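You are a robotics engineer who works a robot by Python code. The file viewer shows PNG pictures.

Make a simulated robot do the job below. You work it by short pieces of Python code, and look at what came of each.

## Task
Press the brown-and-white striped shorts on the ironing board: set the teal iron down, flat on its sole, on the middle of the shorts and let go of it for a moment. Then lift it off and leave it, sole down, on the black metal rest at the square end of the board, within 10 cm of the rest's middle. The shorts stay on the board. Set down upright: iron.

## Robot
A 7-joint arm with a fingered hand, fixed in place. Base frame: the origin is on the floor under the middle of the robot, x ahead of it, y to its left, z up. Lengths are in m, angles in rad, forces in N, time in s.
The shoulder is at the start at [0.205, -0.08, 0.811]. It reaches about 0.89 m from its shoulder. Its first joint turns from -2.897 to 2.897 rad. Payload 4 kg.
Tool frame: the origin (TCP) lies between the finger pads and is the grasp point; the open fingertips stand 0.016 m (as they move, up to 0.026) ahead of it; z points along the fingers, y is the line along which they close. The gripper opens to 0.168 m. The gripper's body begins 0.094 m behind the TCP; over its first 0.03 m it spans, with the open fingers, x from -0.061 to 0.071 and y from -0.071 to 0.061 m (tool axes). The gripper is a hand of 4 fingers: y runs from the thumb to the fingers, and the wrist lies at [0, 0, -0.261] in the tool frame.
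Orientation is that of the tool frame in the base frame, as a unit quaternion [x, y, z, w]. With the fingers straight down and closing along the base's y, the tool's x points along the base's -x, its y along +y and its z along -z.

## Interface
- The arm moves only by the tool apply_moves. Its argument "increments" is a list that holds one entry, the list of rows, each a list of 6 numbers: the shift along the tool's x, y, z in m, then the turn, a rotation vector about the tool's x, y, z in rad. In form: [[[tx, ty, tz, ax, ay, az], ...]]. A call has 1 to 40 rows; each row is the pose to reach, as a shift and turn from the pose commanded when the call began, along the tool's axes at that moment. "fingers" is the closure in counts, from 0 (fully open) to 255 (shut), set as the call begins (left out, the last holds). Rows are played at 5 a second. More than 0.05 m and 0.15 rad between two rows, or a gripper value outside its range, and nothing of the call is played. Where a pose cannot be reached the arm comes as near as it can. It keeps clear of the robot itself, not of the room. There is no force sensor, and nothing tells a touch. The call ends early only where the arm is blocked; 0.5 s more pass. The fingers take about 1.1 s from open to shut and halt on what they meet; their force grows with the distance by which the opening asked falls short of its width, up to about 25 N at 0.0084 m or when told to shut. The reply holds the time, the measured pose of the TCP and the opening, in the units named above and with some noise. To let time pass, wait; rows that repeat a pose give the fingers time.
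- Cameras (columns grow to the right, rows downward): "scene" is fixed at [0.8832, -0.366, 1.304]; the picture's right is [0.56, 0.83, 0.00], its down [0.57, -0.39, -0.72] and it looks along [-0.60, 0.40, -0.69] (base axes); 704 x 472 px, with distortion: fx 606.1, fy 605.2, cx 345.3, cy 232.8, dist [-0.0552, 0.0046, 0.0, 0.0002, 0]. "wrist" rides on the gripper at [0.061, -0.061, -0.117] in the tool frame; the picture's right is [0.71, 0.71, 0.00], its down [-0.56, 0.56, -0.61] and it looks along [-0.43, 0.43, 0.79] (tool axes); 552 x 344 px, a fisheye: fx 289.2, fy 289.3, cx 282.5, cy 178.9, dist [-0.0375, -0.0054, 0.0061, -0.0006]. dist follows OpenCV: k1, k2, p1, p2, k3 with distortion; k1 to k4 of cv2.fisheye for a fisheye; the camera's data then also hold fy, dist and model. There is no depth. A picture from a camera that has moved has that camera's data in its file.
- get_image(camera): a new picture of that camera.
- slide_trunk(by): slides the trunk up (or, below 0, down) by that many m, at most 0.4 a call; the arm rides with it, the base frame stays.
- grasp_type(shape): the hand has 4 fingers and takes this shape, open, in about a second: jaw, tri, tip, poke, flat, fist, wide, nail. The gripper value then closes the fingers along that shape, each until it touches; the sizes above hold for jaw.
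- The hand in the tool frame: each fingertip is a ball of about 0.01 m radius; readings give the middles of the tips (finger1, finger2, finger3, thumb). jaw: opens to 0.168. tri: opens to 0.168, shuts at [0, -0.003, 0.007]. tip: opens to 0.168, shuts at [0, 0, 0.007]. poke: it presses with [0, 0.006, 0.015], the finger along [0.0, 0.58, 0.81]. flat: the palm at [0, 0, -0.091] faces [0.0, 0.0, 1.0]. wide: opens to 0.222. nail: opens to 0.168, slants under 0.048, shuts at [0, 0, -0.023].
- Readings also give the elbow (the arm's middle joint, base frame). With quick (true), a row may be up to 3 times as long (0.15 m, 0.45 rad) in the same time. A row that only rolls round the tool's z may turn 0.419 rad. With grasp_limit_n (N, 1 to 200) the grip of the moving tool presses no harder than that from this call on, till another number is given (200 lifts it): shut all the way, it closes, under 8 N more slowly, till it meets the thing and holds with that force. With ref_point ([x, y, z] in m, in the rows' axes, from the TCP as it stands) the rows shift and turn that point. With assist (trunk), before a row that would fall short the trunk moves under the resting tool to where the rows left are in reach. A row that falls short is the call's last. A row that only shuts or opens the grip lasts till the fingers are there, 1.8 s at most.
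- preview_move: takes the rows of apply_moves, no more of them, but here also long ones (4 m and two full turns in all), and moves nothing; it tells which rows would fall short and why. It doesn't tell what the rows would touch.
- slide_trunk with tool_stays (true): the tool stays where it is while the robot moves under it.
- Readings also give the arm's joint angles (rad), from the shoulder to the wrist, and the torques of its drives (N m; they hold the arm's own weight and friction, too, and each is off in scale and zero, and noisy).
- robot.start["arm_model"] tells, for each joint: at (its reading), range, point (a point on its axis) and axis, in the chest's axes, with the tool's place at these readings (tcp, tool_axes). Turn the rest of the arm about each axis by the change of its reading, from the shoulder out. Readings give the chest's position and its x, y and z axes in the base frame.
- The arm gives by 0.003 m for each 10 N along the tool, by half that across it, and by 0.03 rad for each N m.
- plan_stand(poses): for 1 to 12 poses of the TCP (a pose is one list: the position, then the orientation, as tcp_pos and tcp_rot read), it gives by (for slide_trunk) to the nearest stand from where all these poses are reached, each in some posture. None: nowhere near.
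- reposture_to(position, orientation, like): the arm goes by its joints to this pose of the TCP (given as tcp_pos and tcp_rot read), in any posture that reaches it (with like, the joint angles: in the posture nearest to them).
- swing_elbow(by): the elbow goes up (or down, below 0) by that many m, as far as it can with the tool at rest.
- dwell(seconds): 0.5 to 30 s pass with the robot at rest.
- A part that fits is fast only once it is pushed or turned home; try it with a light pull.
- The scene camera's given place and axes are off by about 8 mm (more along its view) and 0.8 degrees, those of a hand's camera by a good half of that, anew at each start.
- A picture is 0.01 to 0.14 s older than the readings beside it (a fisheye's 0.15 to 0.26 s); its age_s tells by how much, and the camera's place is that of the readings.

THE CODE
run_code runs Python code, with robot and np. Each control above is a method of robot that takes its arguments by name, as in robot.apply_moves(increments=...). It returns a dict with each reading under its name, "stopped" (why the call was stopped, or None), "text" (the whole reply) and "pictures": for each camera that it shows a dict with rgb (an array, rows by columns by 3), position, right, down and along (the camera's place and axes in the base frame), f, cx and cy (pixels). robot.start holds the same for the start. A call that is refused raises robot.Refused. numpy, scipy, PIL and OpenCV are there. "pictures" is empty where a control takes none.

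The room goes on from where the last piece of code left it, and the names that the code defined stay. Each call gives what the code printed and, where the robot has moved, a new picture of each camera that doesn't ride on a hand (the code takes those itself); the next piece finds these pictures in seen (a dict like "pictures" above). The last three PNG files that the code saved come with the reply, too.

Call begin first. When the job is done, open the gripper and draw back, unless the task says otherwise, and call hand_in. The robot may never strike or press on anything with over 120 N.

Request:
begin()

```text
The code runs in /workdir/runs/start0.
t: 0.0
tcp_pos: [0.5105, -0.0812, 0.8329]
tcp_rot: [0.0, 1.0, 0.0, 0.0]
width: 0.1681
shape: jaw
fingertips: [[0.093, 0.0, 0.0069], [0.0, 0.0933, 0.007], [-0.0932, -0.0005, 0.0066], [-0.0003, -0.0938, 0.0067]]
joint angles: [0.504, -0.501, -0.044, 1.951, 0.0, 1.236, -1.574]
joint torques: [-0.22, -0.15, -7.16, -6.83, 0.02, 0.03, 0.0]
elbow: [0.2292, -0.0796, 1.1566]
trunk travel left (down, up): [-0.375, 0.215]
chest position: [-0.0003, -0.0002, 0.8917]
chest axes: [[1.0, 0.0004, 0.0], [-0.0004, 1.0, 0.0], [0.0, 0.0, 1.0]]
at 0 s; pictures: scene
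```

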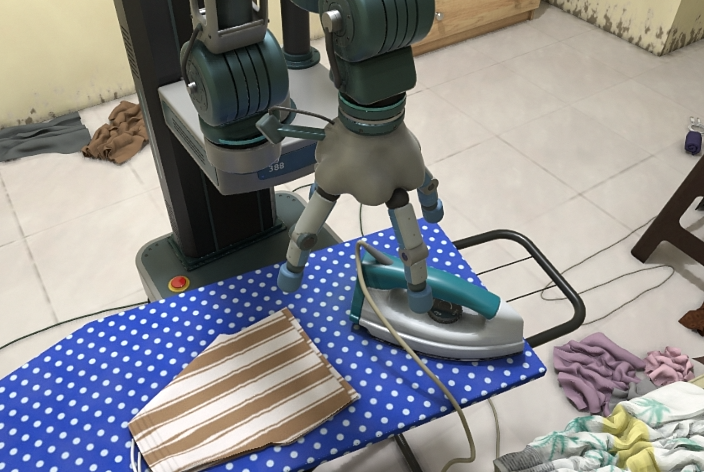

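```python
import numpy as np, cv2, json
from PIL import Image
for k,v in robot.start.items():
    if k!='pictures': print(k, v)
for k,v in robot.start['pictures'].items():
    print(k,{a:(b if a!='rgb' else b.shape) for a,b in v.items()})
r=robot.get_image(camera='wrist')
print(r['text'])
w=r['pictures']['wrist']
print({a:(b if a!='rgb' else b.shape) for a,b in w.items()})
Image.fromarray(w['rgb']).resize((1104,688),Image.LANCZOS).save('w0.png')
s=robot.start['pictures']['scene']
Image.fromarray(s['rgb']).resize((1408,944),Image.LANCZOS).save('s0.png')
```

```text
stopped None
text t: 0.0
tcp_pos: [0.5105, -0.0812, 0.8329]
tcp_rot: [0.0, 1.0, 0.0, 0.0]
width: 0.1681
shape: jaw
fingertips: [[0.093, 0.0, 0.0069], [0.0, 0.0933, 0.007], [-0.0932, -0.0005, 0.0066], [-0.0003, -0.0938, 0.0067]]
joint angles: [0.504, -0.501, -0.044, 1.951, 0.0, 1.236, -1.574]
joint torques: [-0.22, -0.15, -7.16, -6.83, 0.02, 0.03, 0.0]
elbow: [0.2292, -0.0796, 1.1566]
trunk travel left (down, up): [-0.375, 0.215]
chest position: [-0.0003, -0.0002, 0.8917]
chest axes: [[1.0, 0.0004, 0.0], [-0.0004, 1.0, 0.0], [0.0, 0.0, 1.0]]
t 0.0
tcp_pos [0.5105, -0.0812, 0.8329]
tcp_rot [0.0, 1.0, 0.0, 0.0]
width 0.1681
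shape jaw
fingertips [[0.093, 0.0, 0.0069], [0.0, 0.0933, 0.007], [-0.0932, -0.0005, 0.0066], [-0.0003, -0.0938, 0.0067]]
joint angles [0.504, -0.501, -0.044, 1.951, 0.0, 1.236, -1.574]
joint torques [-0.22, -0.15, -7.16, -6.83, 0.02, 0.03, 0.0]
elbow [0.2292, -0.0796, 1.1566]
trunk travel left (down, up) [-0.375, 0.215]
chest position [-0.0003, -0.0002, 0.8917]
chest axes [[1.0, 0.0004, 0.0], [-0.0004, 1.0, 0.0], [0.0, 0.0, 1.0]]
arm_model {'at': [0.50388, -0.50021, -0.04398, 1.95075, 0.0, 1.23482, -1.57499], 'range': [[-2.86234, 2.86234], [-2.35619, 2.35619], [-1.46608, 2.05949], [0.03491, 2.56563], [-1.46608, 1.46608], [-2.00713, 2.00713], [-3.00197, 3.00197]], 'point': [[0.06, 0.0, -0.1597], [0.2053, -0.0802, -0.0797], [0.2053, -0.0802, 0.0001], [0.2297, -0.0803, 0.2637], [0.4413, -0.081, 0.2279], [0.512, -0.0813, 0.2032], [0.512, -0.0813, 0.1332]], 'axis': [[0.0, 0.0, -1.0], [0.0, 0.0, -1.0], [0.0037, 1.0, 0.0], [0.0037, 1.0, 0.0], [-0.3296, 0.0012, -0.9441], [0.0037, 1.0, 0.0], [0.0, 0.0, -1.0]], 'slides': [False, False, False, False, False, False, False], 'tcp': [0.512, -0.0813, -0.0576], 'tool_axes': [[-1.0, -0.0004, 0.0], [-0.0004, 1.0, 0.0], [0.0, 0.0, -1.0]]}
scene {'position': array([ 0.8832, -0.366 ,  1.304 ]), 'right': array([0.5603, 0.8283, 0.    ]), 'down': array([ 0.5729, -0.3876, -0.7221]), 'along': array([-0.5981,  0.4046, -0.6917]), 'f': 606.1, 'cx': 345.3, 'cy': 232.8, 'fy': 605.2, 'dist': array([-0.0552,  0.0046,  0.    ,  0.0002,  0.    ]), 'model': 'radial', 'age_s': 0.047, 'rgb': (472, 704, 3)}
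wrist {'position': array([ 0.4509, -0.1411,  0.9503]), 'right': array([-7.059e-01,  7.083e-01,  5.000e-04]), 'down': array([0.5591, 0.5566, 0.6145]), 'along': array([ 0.4349,  0.434 , -0.7889]), 'f': 289.2, 'cx': 282.5, 'cy': 178.9, 'fy': 289.3, 'dist': array([-0.0375, -0.0054,  0.0061, -0.0006]), 'model': 'fisheye', 'age_s': 0.198, 'rgb': (344, 552, 3)}
taken
{'position': array([ 0.4509, -0.1411,  0.9503]), 'right': array([-7.059e-01,  7.083e-01,  5.000e-04]), 'down': array([0.5591, 0.5566, 0.6145]), 'along': array([ 0.4349,  0.434 , -0.7889]), 'f': 289.2, 'cx': 282.5, 'cy': 178.9, 'fy': 289.3, 'dist': array([-0.0375, -0.0054,  0.0061, -0.0006]), 'model': 'fisheye', 'age_s': 0.198, 'rgb': (344, 552, 3)}
at 0 s; pictures: w0.png, s0.png
```

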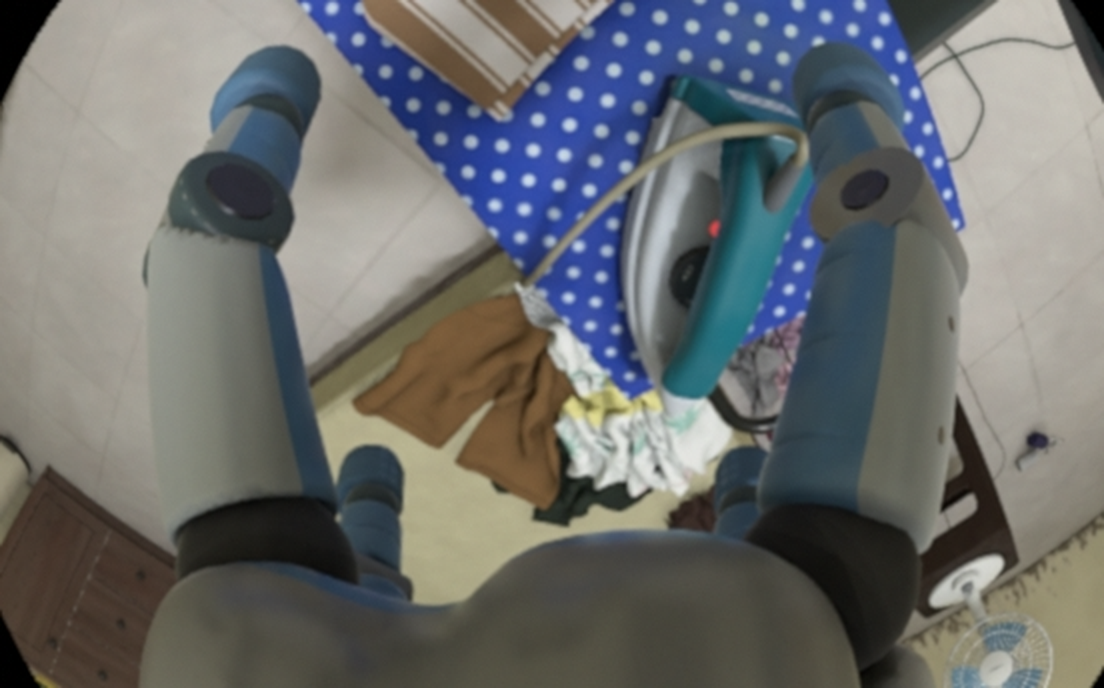

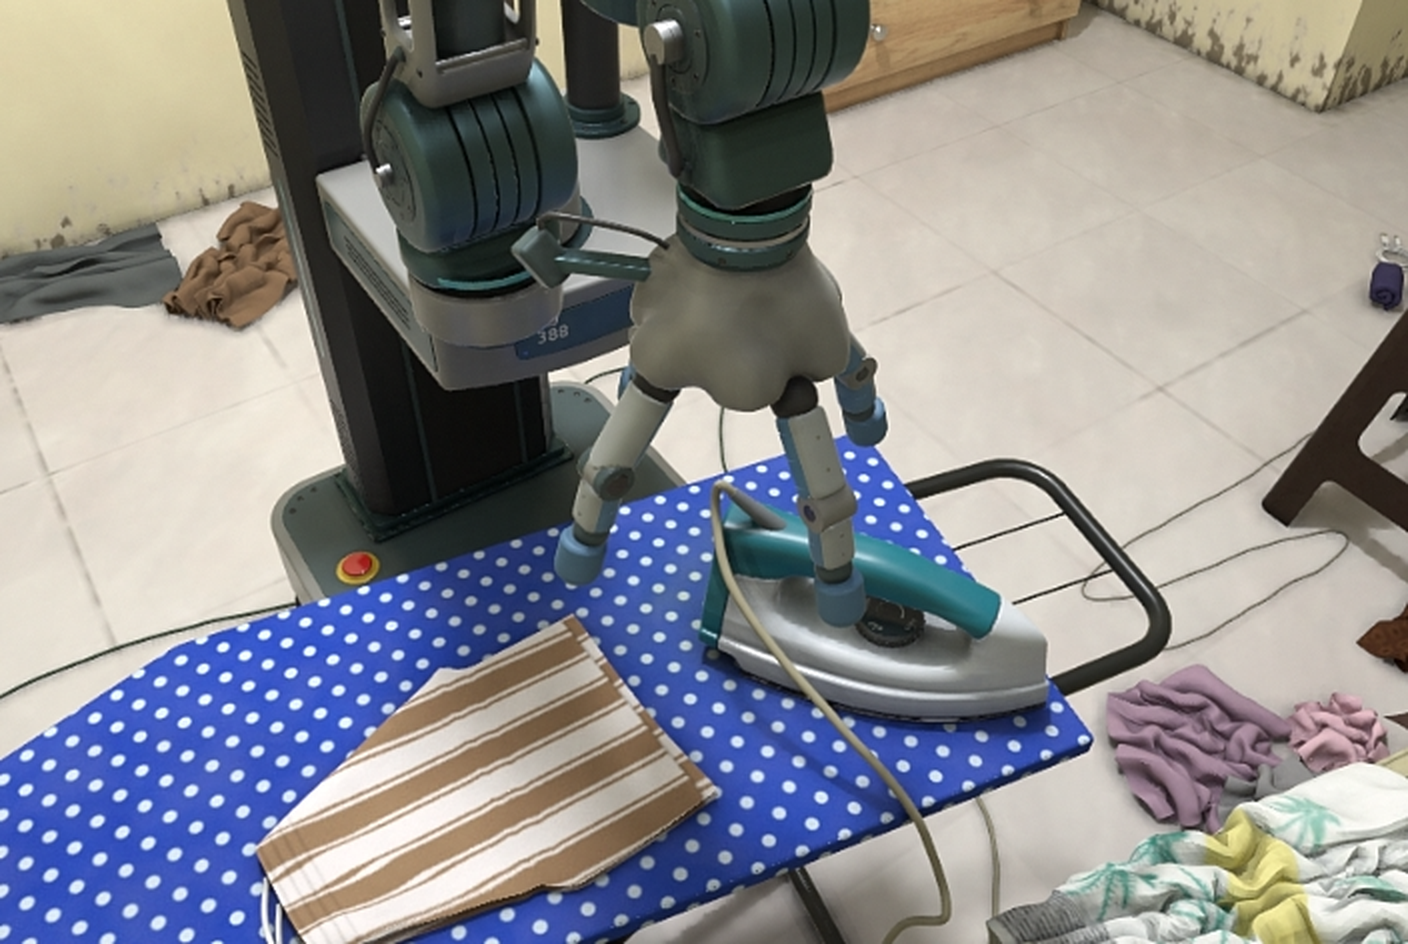

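```python
from scipy.spatial.transform import Rotation as Rot
def Kof(c): return np.array([[c['f'],0,c['cx']],[0,c['fy'],c['cy']],[0,0,1.]])
def Rof(c):
    M=np.stack([c['right'],c['down'],c['along']],1)
    u,_,vt=np.linalg.svd(M); return u@vt
def ray(c,uv):
    p=np.array(uv,float).reshape(1,1,2)
    if c['model']=='fisheye': n=cv2.fisheye.undistortPoints(p,Kof(c),np.array(c['dist'],float))
    else: n=cv2.undistortPoints(p,Kof(c),np.array(c['dist'],float))
    d=Rof(c)@np.array([n[0,0,0],n[0,0,1],1.]); return np.array(c['position'],float), d/np.linalg.norm(d)
def proj(c,P):
    P=np.atleast_2d(np.array(P,float)); q=(P-c['position'])@Rof(c)
    if c['model']=='fisheye':
        r=np.hypot(q[:,0],q[:,1]); th=np.arctan2(r,q[:,2]); k=c['dist']
        td=th*(1+k[0]*th**2+k[1]*th**4+k[2]*th**6+k[3]*th**8)
        return np.stack([c['f']*td*q[:,0]/r+c['cx'],c['fy']*td*q[:,1]/r+c['cy']],1)
    uv,_=cv2.projectPoints(q,np.zeros(3),np.zeros(3),Kof(c),np.array(c['dist'],float)); return uv[:,0]
def onz(c,uv,z):
    o,d=ray(c,uv); return o+d*(z-o[2])/d[2]
def tri(obs):
    A=np.zeros((3,3));b=np.zeros(3);rs=[]
    for c,uv in obs:
        o,d=ray(c,uv);M=np.eye(3)-np.outer(d,d);A+=M;b+=M@o;rs.append((o,M))
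    P=np.linalg.solve(A,b); return P,[round(float(np.linalg.norm(M@(P-o))),4) for o,M in rs]
np.set_printoptions(precision=4,suppress=True)
s0=s;w0=w
h=lambda u,v:((u+.5)/2-.5,(v+.5)/2-.5)
for n,a,b in [('corner far',(1090,740),(640,397)),('shorts corner',(720,795),(507,120)),('dial',(890,618),(695,277)),('cord top',(722,485),(803,135)),('handle front',(990,620),(688,392)),('heel corner',(705,640),(675,78))]:
    print(n,tri([(s0,h(*a)),(w0,h(*b))]))
tips=np.array(robot.start['fingertips']); R=Rot.from_quat(robot.start['tcp_rot']).as_matrix()
T=np.array(robot.start['tcp_pos'])+tips@R.T
print(T, proj(s0,T)*2, proj(w0,T)*2)
```

```text
corner far (array([0.6426, 0.1407, 0.5732]), [0.002, 0.002])
shorts corner (array([ 0.5396, -0.1065,  0.5896]), [0.0034, 0.0034])
dial (array([0.5185, 0.0438, 0.6444]), [0.0042, 0.0042])
cord top (array([ 0.4233, -0.0339,  0.7407]), [0.0037, 0.0037])
handle front (array([0.5693, 0.0901, 0.6678]), [0.0012, 0.0012])
heel corner (array([ 0.4461, -0.0582,  0.6211]), [0.0002, 0.0002])
[[ 0.4175 -0.0812  0.826 ]
 [ 0.5105  0.0121  0.8259]
 [ 0.6037 -0.0817  0.8263]
 [ 0.5108 -0.175   0.8262]] [[648.7132 412.0983]
 [869.4036 440.22  ]
 [846.4139 612.8011]
 [593.6914 576.1552]] [[850.8121  90.23  ]
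 [754.9664 478.4944]
 [376.0185 479.2279]
 [277.0937  90.2926]]
at 0 s; pictures: none, as the robot has not moved
```

```python
st={'r':robot.start}
cmd={'p':np.array(robot.start['tcp_pos'],float),'R':Rot.from_quat(robot.start['tcp_rot'])}
def Rdown(yaw):  # yaw (deg) about the base's z from the start orientation
    return Rot.from_euler('z',yaw,degrees=True)*Rot.from_quat([0,1,0,0])
def rows_to(p,R,step=0.03,astep=0.1,p0=None,R0=None,ease=False):
    p0=cmd['p'] if p0 is None else p0; R0=cmd['R'] if R0 is None else R0
    dp=R0.inv().apply(np.array(p)-p0); dr=(R0.inv()*R).as_rotvec()
    n=max(1,int(np.ceil(np.linalg.norm(dp)/step)),int(np.ceil(np.linalg.norm(dr)/astep)))
    if ease:
        n=int(np.ceil(n*1.5)); ss=[(lambda t:t*t*(3-2*t))(i/n) for i in range(1,n+1)]
    else: ss=[i/n for i in range(1,n+1)]
    return [list(map(float,np.r_[dp*t,dr*t])) for t in ss]
def show(r):
    print('t',r['t'],'pos',r['tcp_pos'],'err',np.array(r['tcp_pos'])-cmd['p'],'roterr',(Rot.from_quat(r['tcp_rot'])*cmd['R'].inv()).as_rotvec(),'w',r['width'],'stopped',r['stopped'])
    print('   q',r['joint angles'],'tau',r['joint torques'])
def go(p,R=None,step=0.03,astep=0.1,ease=False,quiet=False,**kw):
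    R=cmd['R'] if R is None else R
    rows=rows_to(p,R,step,astep,ease=ease)
    assert len(rows)<=40,len(rows)
    r=robot.apply_moves(increments=[rows],**kw)
    cmd['p']=np.array(p,float);cmd['R']=R;st['r']=r
    if not quiet or r['stopped']: show(r)
    if r['stopped']: print(r['text'])
    return r
def pic(cam,name=None,sc=2):
    c=robot.get_image(camera=cam)['pictures'][cam]
    if name:
        im=Image.fromarray(c['rgb']); im.resize((im.width*sc,im.height*sc),Image.LANCZOS).save(name)
    return c
r=go([0.51,-0.08,0.92]); print(r['text'])
r=go([0.48,0.12,0.92]); robot.dwell(seconds=0.5)
w1=pic('wrist','w1.png'); s1=pic('scene','s1.png')
```

```text
t 1.1 pos [0.5107, -0.0799, 0.9217] err [0.0007 0.0001 0.0017] roterr [ 0.    -0.002  0.   ] w 0.1681 stopped None
   q [0.475, -0.464, -0.077, 1.677, -0.002, 1.539, -1.583] tau [-0.63, 0.23, -6.62, -7.02, -0.1, 0.07, -0.05]
t: 1.1
tcp_pos: [0.5107, -0.0799, 0.9217]
tcp_rot: [0.0, 1.0, 0.0, 0.001]
width: 0.1681
shape: jaw
fingertips: [[0.093, 0.0, 0.0069], [0.0, 0.0933, 0.007], [-0.0932, -0.0005, 0.0066], [-0.0003, -0.0938, 0.0067]]
joint angles: [0.475, -0.464, -0.077, 1.677, -0.002, 1.539, -1.583]
joint torques: [-0.63, 0.23, -6.62, -7.02, -0.1, 0.07, -0.05]
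elbow: [0.2205, -0.0766, 1.1529]
joints allow a turn about the tool's z of: [6.109, -2.618]
trunk travel left (down, up): [-0.375, 0.215]
chest position: [-0.0003, -0.0002, 0.8917]
chest axes: [[1.0, -0.0001, 0.0], [0.0001, 1.0, 0.0], [0.0, 0.0, 1.0]]
t 2.9 pos [0.479, 0.1188, 0.9203] err [-0.001  -0.0012  0.0003] roterr [-0.002  0.     0.   ] w 0.1681 stopped None
   q [0.089, -0.585, -0.136, 1.74, 0.037, 1.539, -1.114] tau [0.06, 0.08, -6.36, -6.71, 0.08, -0.06, 0.01]
at 3 s; pictures: scene, w1.png, s1.png
```

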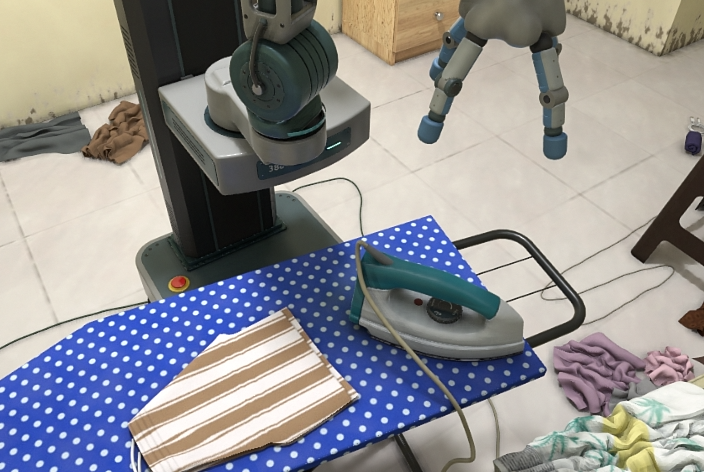

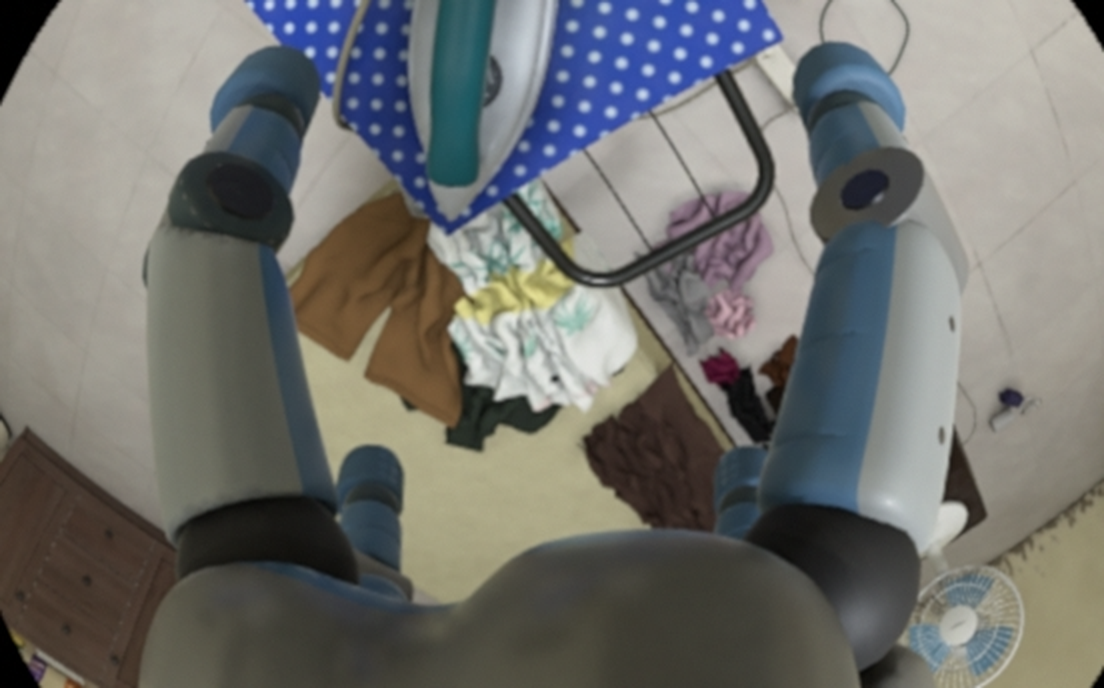

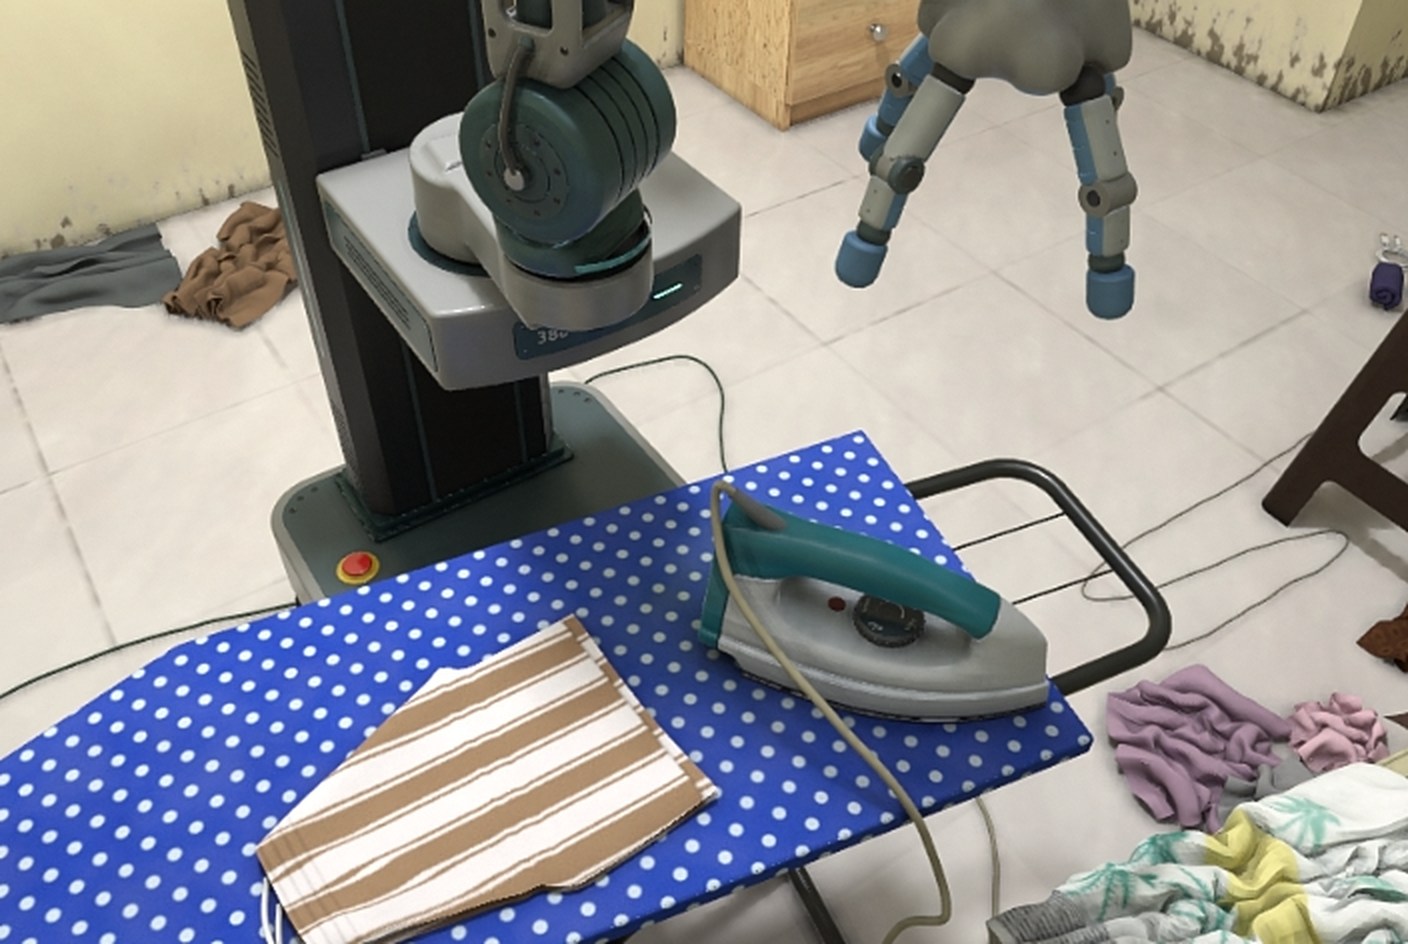

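```python
CAM=np.array([0.061,-0.061,-0.117])
def look(campos,yaw=0,tilt=24):
    R=Rdown(yaw)*Rot.from_rotvec(np.radians(tilt)*np.array([1,1,0])/np.sqrt(2))
    return np.array(campos)-R.apply(CAM),R
p,R=look([0.45,0.2,1.02]); print(p,R.apply([-0.43,0.43,0.79]),R.apply([0,0,1]))
print(robot.preview_move(increments=[rows_to(p,R)])['text'])
```

```text
[0.4721 0.2221 0.878 ] [ 0.1656  0.1656 -0.969 ] [-0.2876 -0.2876 -0.9135]
every row is in reach
fingertips at the last pose, as now bent (base frame): [[0.382, 0.224, 0.899], [0.467, 0.309, 0.845], [0.56, 0.216, 0.845], [0.475, 0.131, 0.899]]
at 3 s; pictures: scene
```

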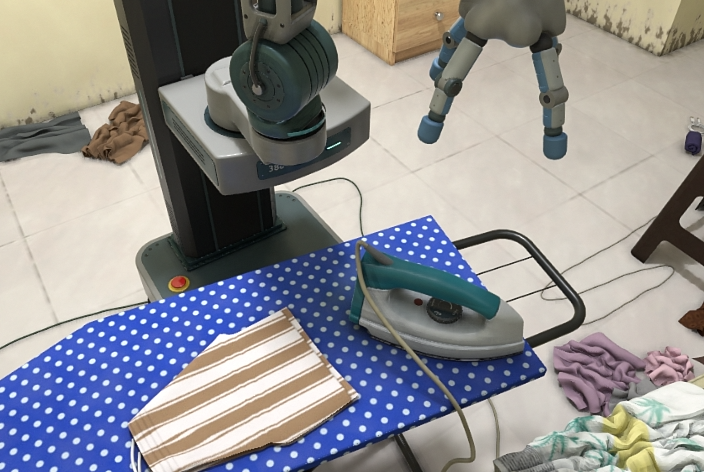

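```python
W={'w0':w0,'w1':w1}
for n,cp in [('w2',[0.45,0.18,1.0]),('w3',[0.48,0.0,1.0]),('w4',[0.46,-0.24,1.0])]:
    p,R=look(cp); go(p,R); robot.dwell(seconds=0.6); W[n]=pic('wrist',n+'.png')
```

```text
t 5.7 pos [0.4724, 0.2008, 0.8571] err [ 0.0003 -0.0013 -0.0009] roterr [-0.0017  0.0023  0.002 ] w 0.1681 stopped None
   q [0.234, -0.995, 0.539, 1.166, -0.04, 1.859, -0.771] tau [-0.19, -0.77, -13.14, -6.06, -0.1, 0.61, 0.08]
t 8.1 pos [0.5012, 0.0258, 0.8598] err [-0.0009  0.0037  0.0018] roterr [ 0.0006 -0.0014  0.0042] w 0.1681 stopped None
   q [0.702, -1.1, 0.52, 1.189, -0.559, 1.866, -0.607] tau [-0.34, 0.14, -12.58, -6.48, -0.04, 0.8, 0.07]
t 10.9 pos [0.4838, -0.2165, 0.8579] err [ 0.0017  0.0014 -0.0001] roterr [ 0.0025 -0.0014  0.0039] w 0.1681 stopped None
   q [1.15, -1.012, 0.609, 1.059, -1.127, 1.936, -0.567] tau [0.77, -0.13, -13.2, -6.28, -0.11, 0.81, 0.04]
at 11 s; pictures: scene, w2.png, w3.png, w4.png
```

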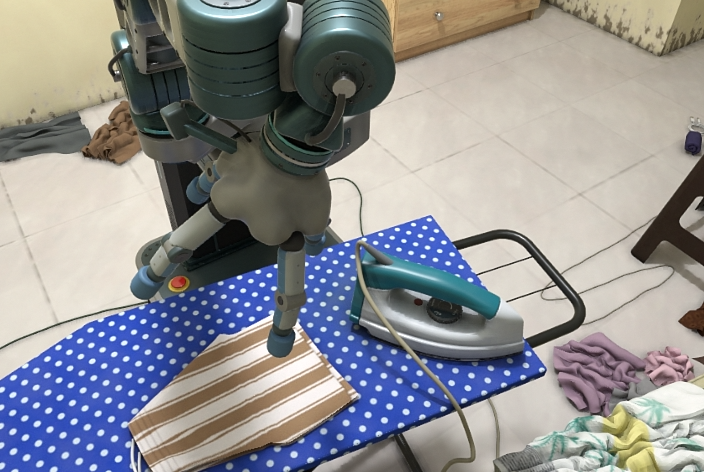

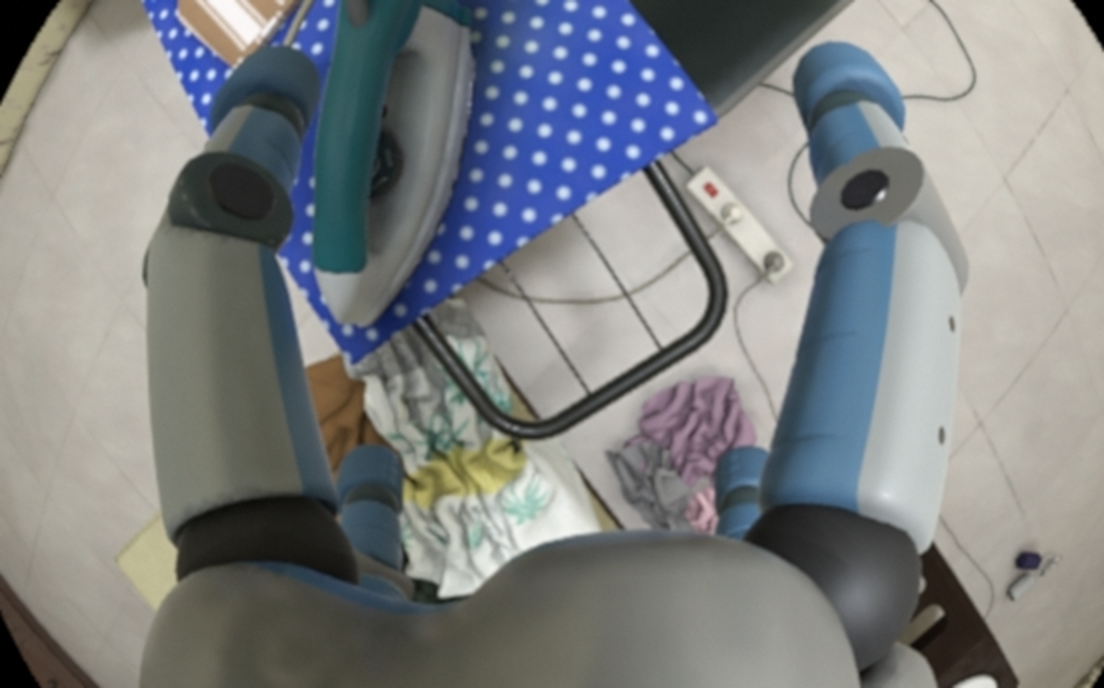

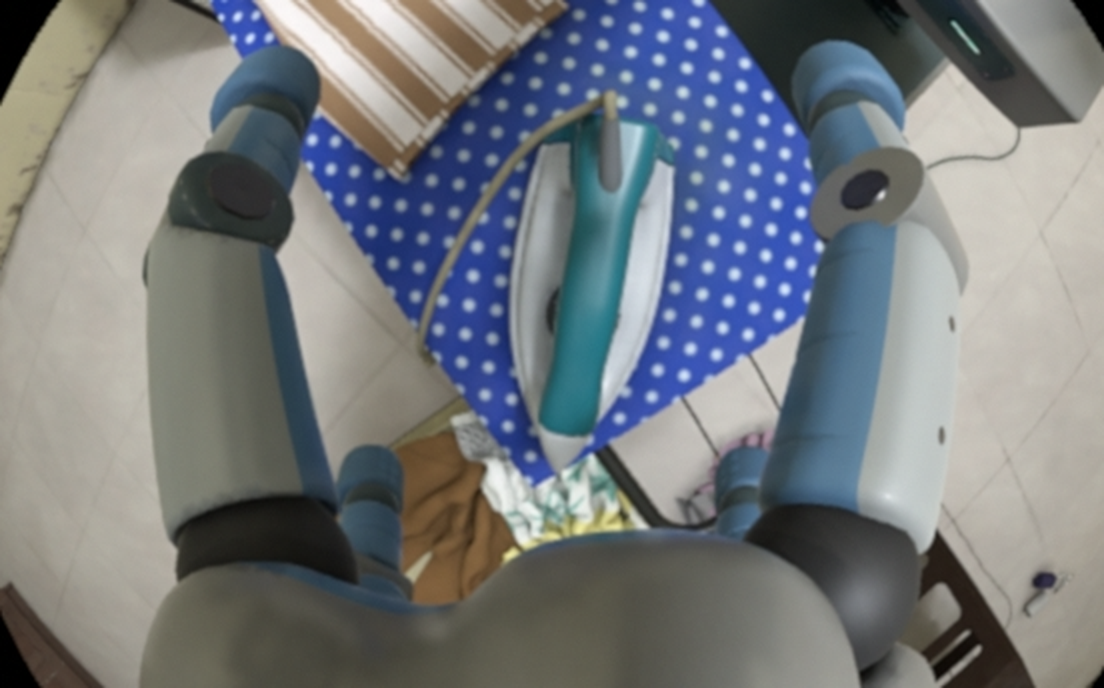

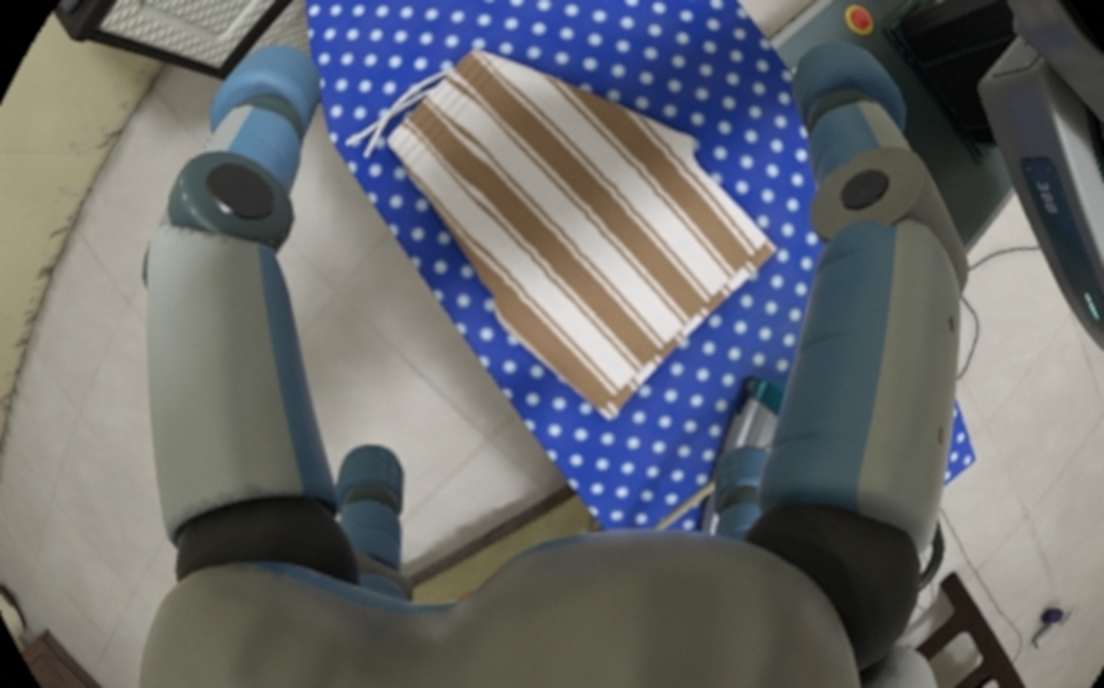

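```python
pts={
'A':[('s',1090,740),('w0',640,397),('w1',447,232),('w2',353,365),('w3',533,487)],
'B':[('s',862,431),('w0',964,226),('w1',782,39),('w2',717,121),('w4',974,459)],
'C1':[('s',720,795),('w0',507,120),('w3',402,180),('w4',612,418)],
'C2':[('s',574,616),('w3',568,5),('w4',776,249)],
'C3':[('s',443,669),('w4',693,136)],
'C4':[('s',258,849),('w4',475,51)],
'J1':[('s',1066,514),('w1',712,217),('w2',661,347)],
'J2':[('s',1114,571),('w1',651,250),('w2',590,395)],
}
W['s']=s1
for k,v in pts.items():
    print(k,tri([(W[n],h(u,vv)) for n,u,vv in v]), tri([(W[n],h(u,vv)) for n,u,vv in v if n!='s'])[0] if len(v)>2 else '')
from scipy import ndimage as ndi
def dots(c):
    im=c['rgb'].astype(float)
    blue=(im[...,2]-im[...,0]>50)&(im[...,2]-im[...,1]>40)
    lab,n=ndi.label(~blue)
    out=[]
    for i,sl in enumerate(ndi.find_objects(lab)):
        m=lab[sl]==i+1; a=m.sum()
        if a<6 or a>140: continue
        if sl[0].start<2 or sl[1].start<2 or sl[0].stop>im.shape[0]-2 or sl[1].stop>im.shape[1]-2: continue
        s2=(slice(sl[0].start-1,sl[0].stop+1),slice(sl[1].start-1,sl[1].stop+1))
        g=im[s2][...,:2].mean(2); 
        if g.max()-g.min()<45: continue
        wgt=np.clip(g-(g.min()+0.3*(g.max()-g.min())),0,None)
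        cy,cx=ndi.center_of_mass(wgt); out.append((cx+s2[1].start,cy+s2[0].start))
    return np.array(out)
D={k:dots(c) for k,c in W.items()}
print({k:len(v) for k,v in D.items()})
def ortho(c,z,x0=0.25,x1=0.75,y0=-0.5,y1=0.4,res=0.0008):
    xs=np.arange(x0,x1,res); ys=np.arange(y0,y1,res)
    Y,X=np.meshgrid(ys,xs); P=np.stack([X.ravel(),Y.ravel(),np.full(X.size,z)],1)
    uv=proj(c,P).reshape(X.shape+(2,)).astype(np.float32)
    return cv2.remap(c['rgb'],uv[...,0],uv[...,1],cv2.INTER_CUBIC)
o=np.zeros((800,1400,3),np.uint8)+255
cols={'s':(255,0,0),'w0':(0,160,0),'w1':(0,0,255),'w2':(255,0,255),'w3':(0,0,0),'w4':(0,200,200)}
for k in D:
    for uv in D[k]:
        P=onz(W[k],uv,0.578); cv2.circle(o,(int((P[1]+0.55)*1800),int((P[0]-0.25)*1800)),2,cols[k],-1)
Image.fromarray(o).save('dots.png')
Image.fromarray(ortho(s1,0.578)).save('o.png')
```

```text
A (array([0.6451, 0.1366, 0.5785]), [0.0018, 0.0054, 0.0021, 0.0035, 0.0033]) [0.6449 0.1368 0.5795]
B (array([0.3174, 0.2014, 0.582 ]), [0.0086, 0.0039, 0.0012, 0.003, 0.0044]) [0.317  0.2044 0.574 ]
C1 (array([ 0.5408, -0.1059,  0.587 ]), [0.0044, 0.0029, 0.0028, 0.0023]) [ 0.5432 -0.1044  0.5801]
C2 (array([ 0.3618, -0.1143,  0.594 ]), [0.0057, 0.0049, 0.0033]) [ 0.3615 -0.1134  0.5823]
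C3 (array([ 0.3582, -0.2208,  0.6113]), [0.0012, 0.0012]) 
C4 (array([ 0.4171, -0.3761,  0.6015]), [0.0056, 0.0056]) 
J1 (array([0.4691, 0.3015, 0.5593]), [0.0007, 0.0025, 0.0018]) [0.4703 0.3073 0.5435]
J2 (array([0.5355, 0.2906, 0.5549]), [0.0009, 0.0024, 0.0025]) [0.5409 0.299  0.5317]
{'w0': 60, 'w1': 44, 'w2': 52, 'w3': 109, 'w4': 116, 's': 214}
at 11 s; pictures: dots.png, o.png
```

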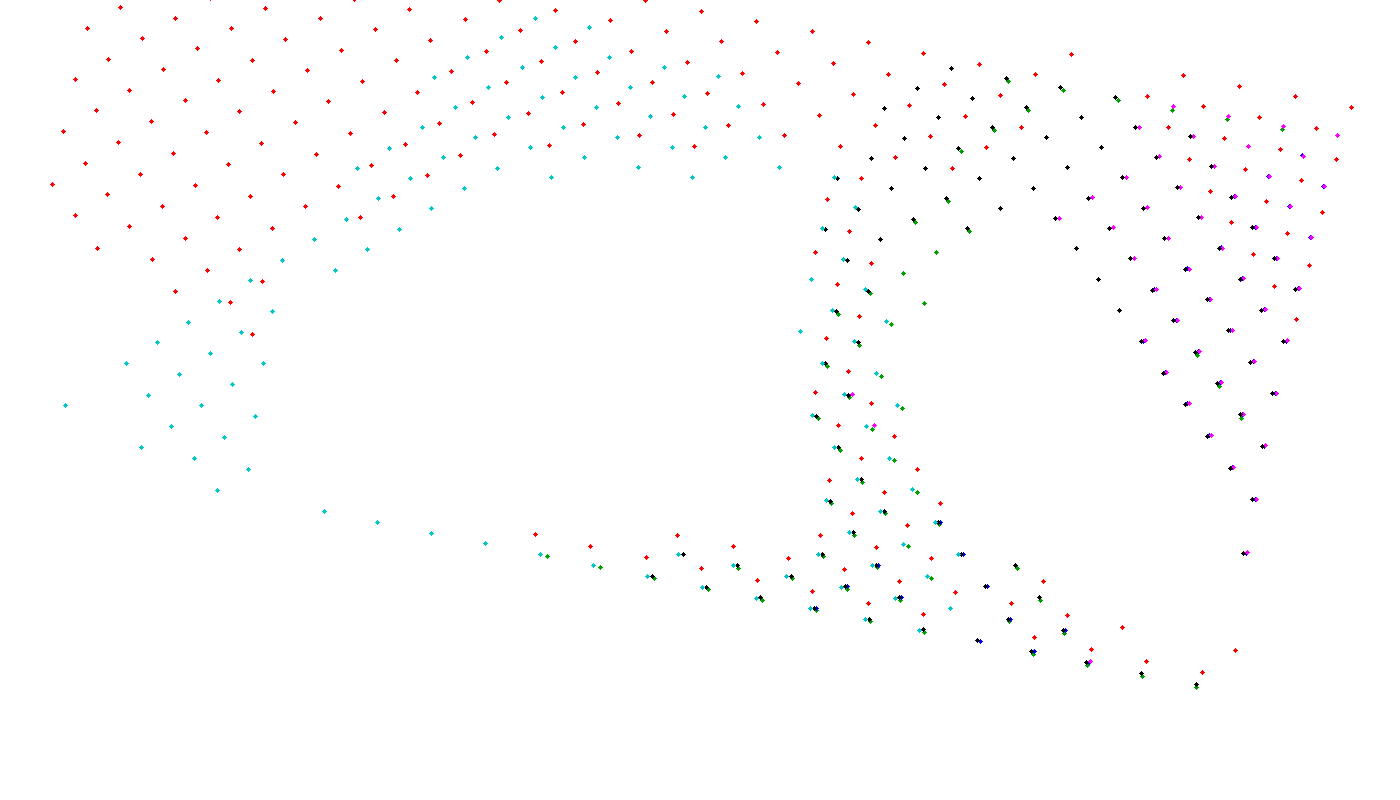

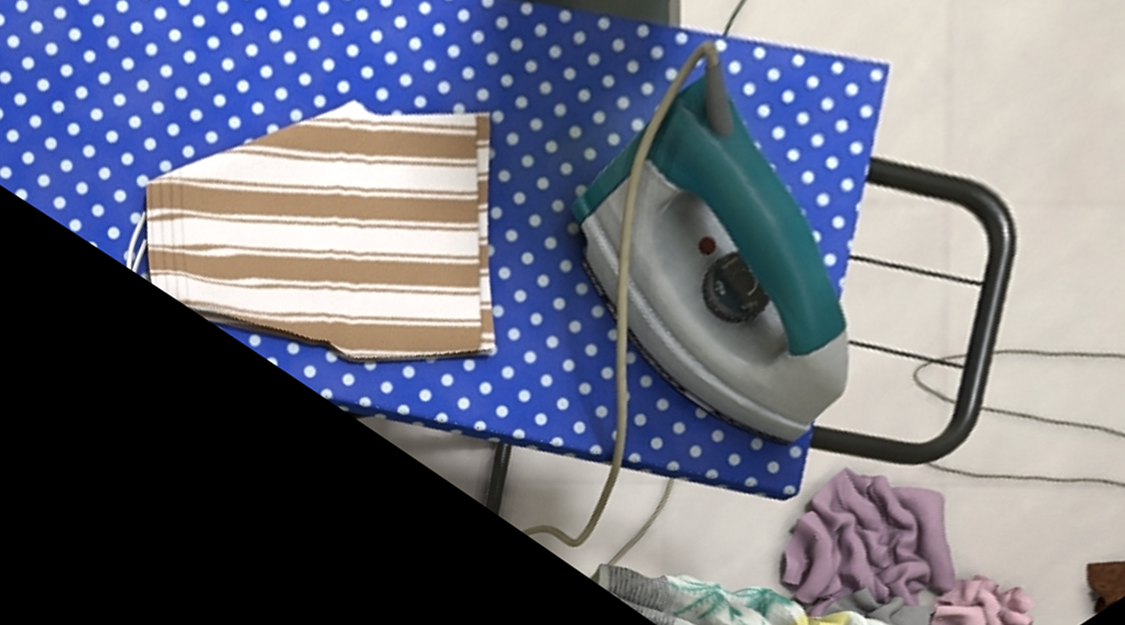

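```python
def prev(p,R):
    t=robot.preview_move(increments=[rows_to(p,R,0.05,0.15)])['text']; print(t); return t
for cp,yaw,tilt in [([0.66,-0.16,0.93],83,0),([0.36,0.24,0.93],-97,0)]:
    p,R=look(cp,yaw,tilt); print(p); prev(p,R)
```

```text
[ 0.6069 -0.092   0.813 ]
every row is in reach
fingertips at the last pose, as now bent (base frame): [[0.597, -0.184, 0.806], [0.516, -0.081, 0.806], [0.62, 0.0, 0.806], [0.701, -0.103, 0.806]]
[0.4131 0.172  0.813 ]
every row is in reach
fingertips at the last pose, as now bent (base frame): [[0.426, 0.264, 0.806], [0.507, 0.161, 0.806], [0.403, 0.08, 0.806], [0.322, 0.183, 0.806]]
at 11 s; pictures: scene
```

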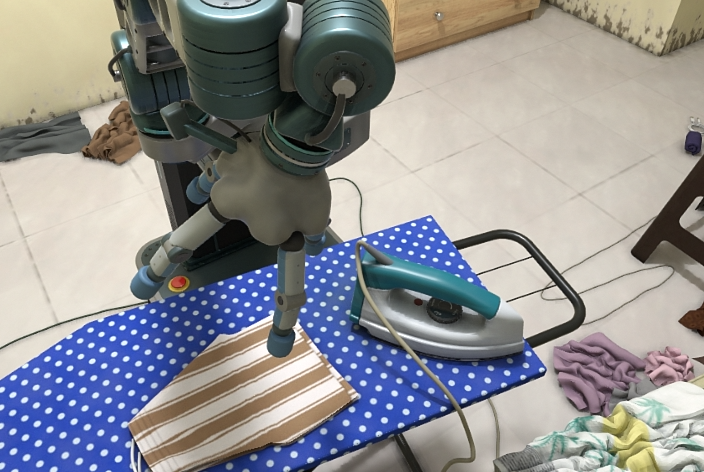

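```python
S={}
def view(n,cp,yaw,tilt):
    p,R=look(cp,yaw,tilt); r=go(p,R); robot.dwell(seconds=0.6); W[n]=pic('wrist',n+'.png'); S[n]=(pic('scene'),robot.dwell(seconds=0.5))
view('w5',[0.66,-0.16,0.94],83,0)
p,R=look([0.48,0.05,0.99],0,0); go(p,R)
view('w6',[0.37,0.23,0.94],-97,0)
view('w7',[0.40,0.36,0.90],-97,5)
```

```text
t 14.9 pos [0.6077, -0.0925, 0.824] err [ 0.0008 -0.0005  0.001 ] roterr [0.0015 0.0013 0.0005] w 0.1681 stopped None
   q [0.942, -0.876, 0.792, 0.782, -1.246, 1.569, -1.84] tau [0.19, -0.53, -14.72, -6.33, -0.1, -0.05, 0.06]
t 19.4 pos [0.5422, 0.1106, 0.8729] err [ 0.0012 -0.0004 -0.0001] roterr [0.004 0.002 0.002] w 0.1681 stopped None
   q [0.864, -1.346, 0.532, 1.042, -0.496, 1.567, -0.595] tau [-0.31, 0.16, -13.61, -6.51, -0.11, -0.05, -0.02]
t 23.2 pos [0.4236, 0.1606, 0.8233] err [ 0.0005 -0.0014  0.0003] roterr [-0.0045 -0.004  -0.0038] w 0.1681 stopped None
   q [1.306, -2.1, 0.536, 1.21, 0.031, 1.396, 0.888] tau [0.09, -0.09, -13.71, -6.97, -0.08, -0.03, 0.05]
t 25.8 pos [0.4483, 0.2975, 0.7763] err [ 0.0017 -0.0028  0.0004] roterr [-0.0018 -0.0025  0.0003] w 0.1681 stopped None
   q [0.794, -1.691, 0.756, 1.021, -0.358, 1.332, 1.37] tau [-0.07, -0.58, -15.45, -6.92, -0.06, -0.17, -0.01]
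at 27 s; pictures: scene, w5.png, w6.png, w7.png
```

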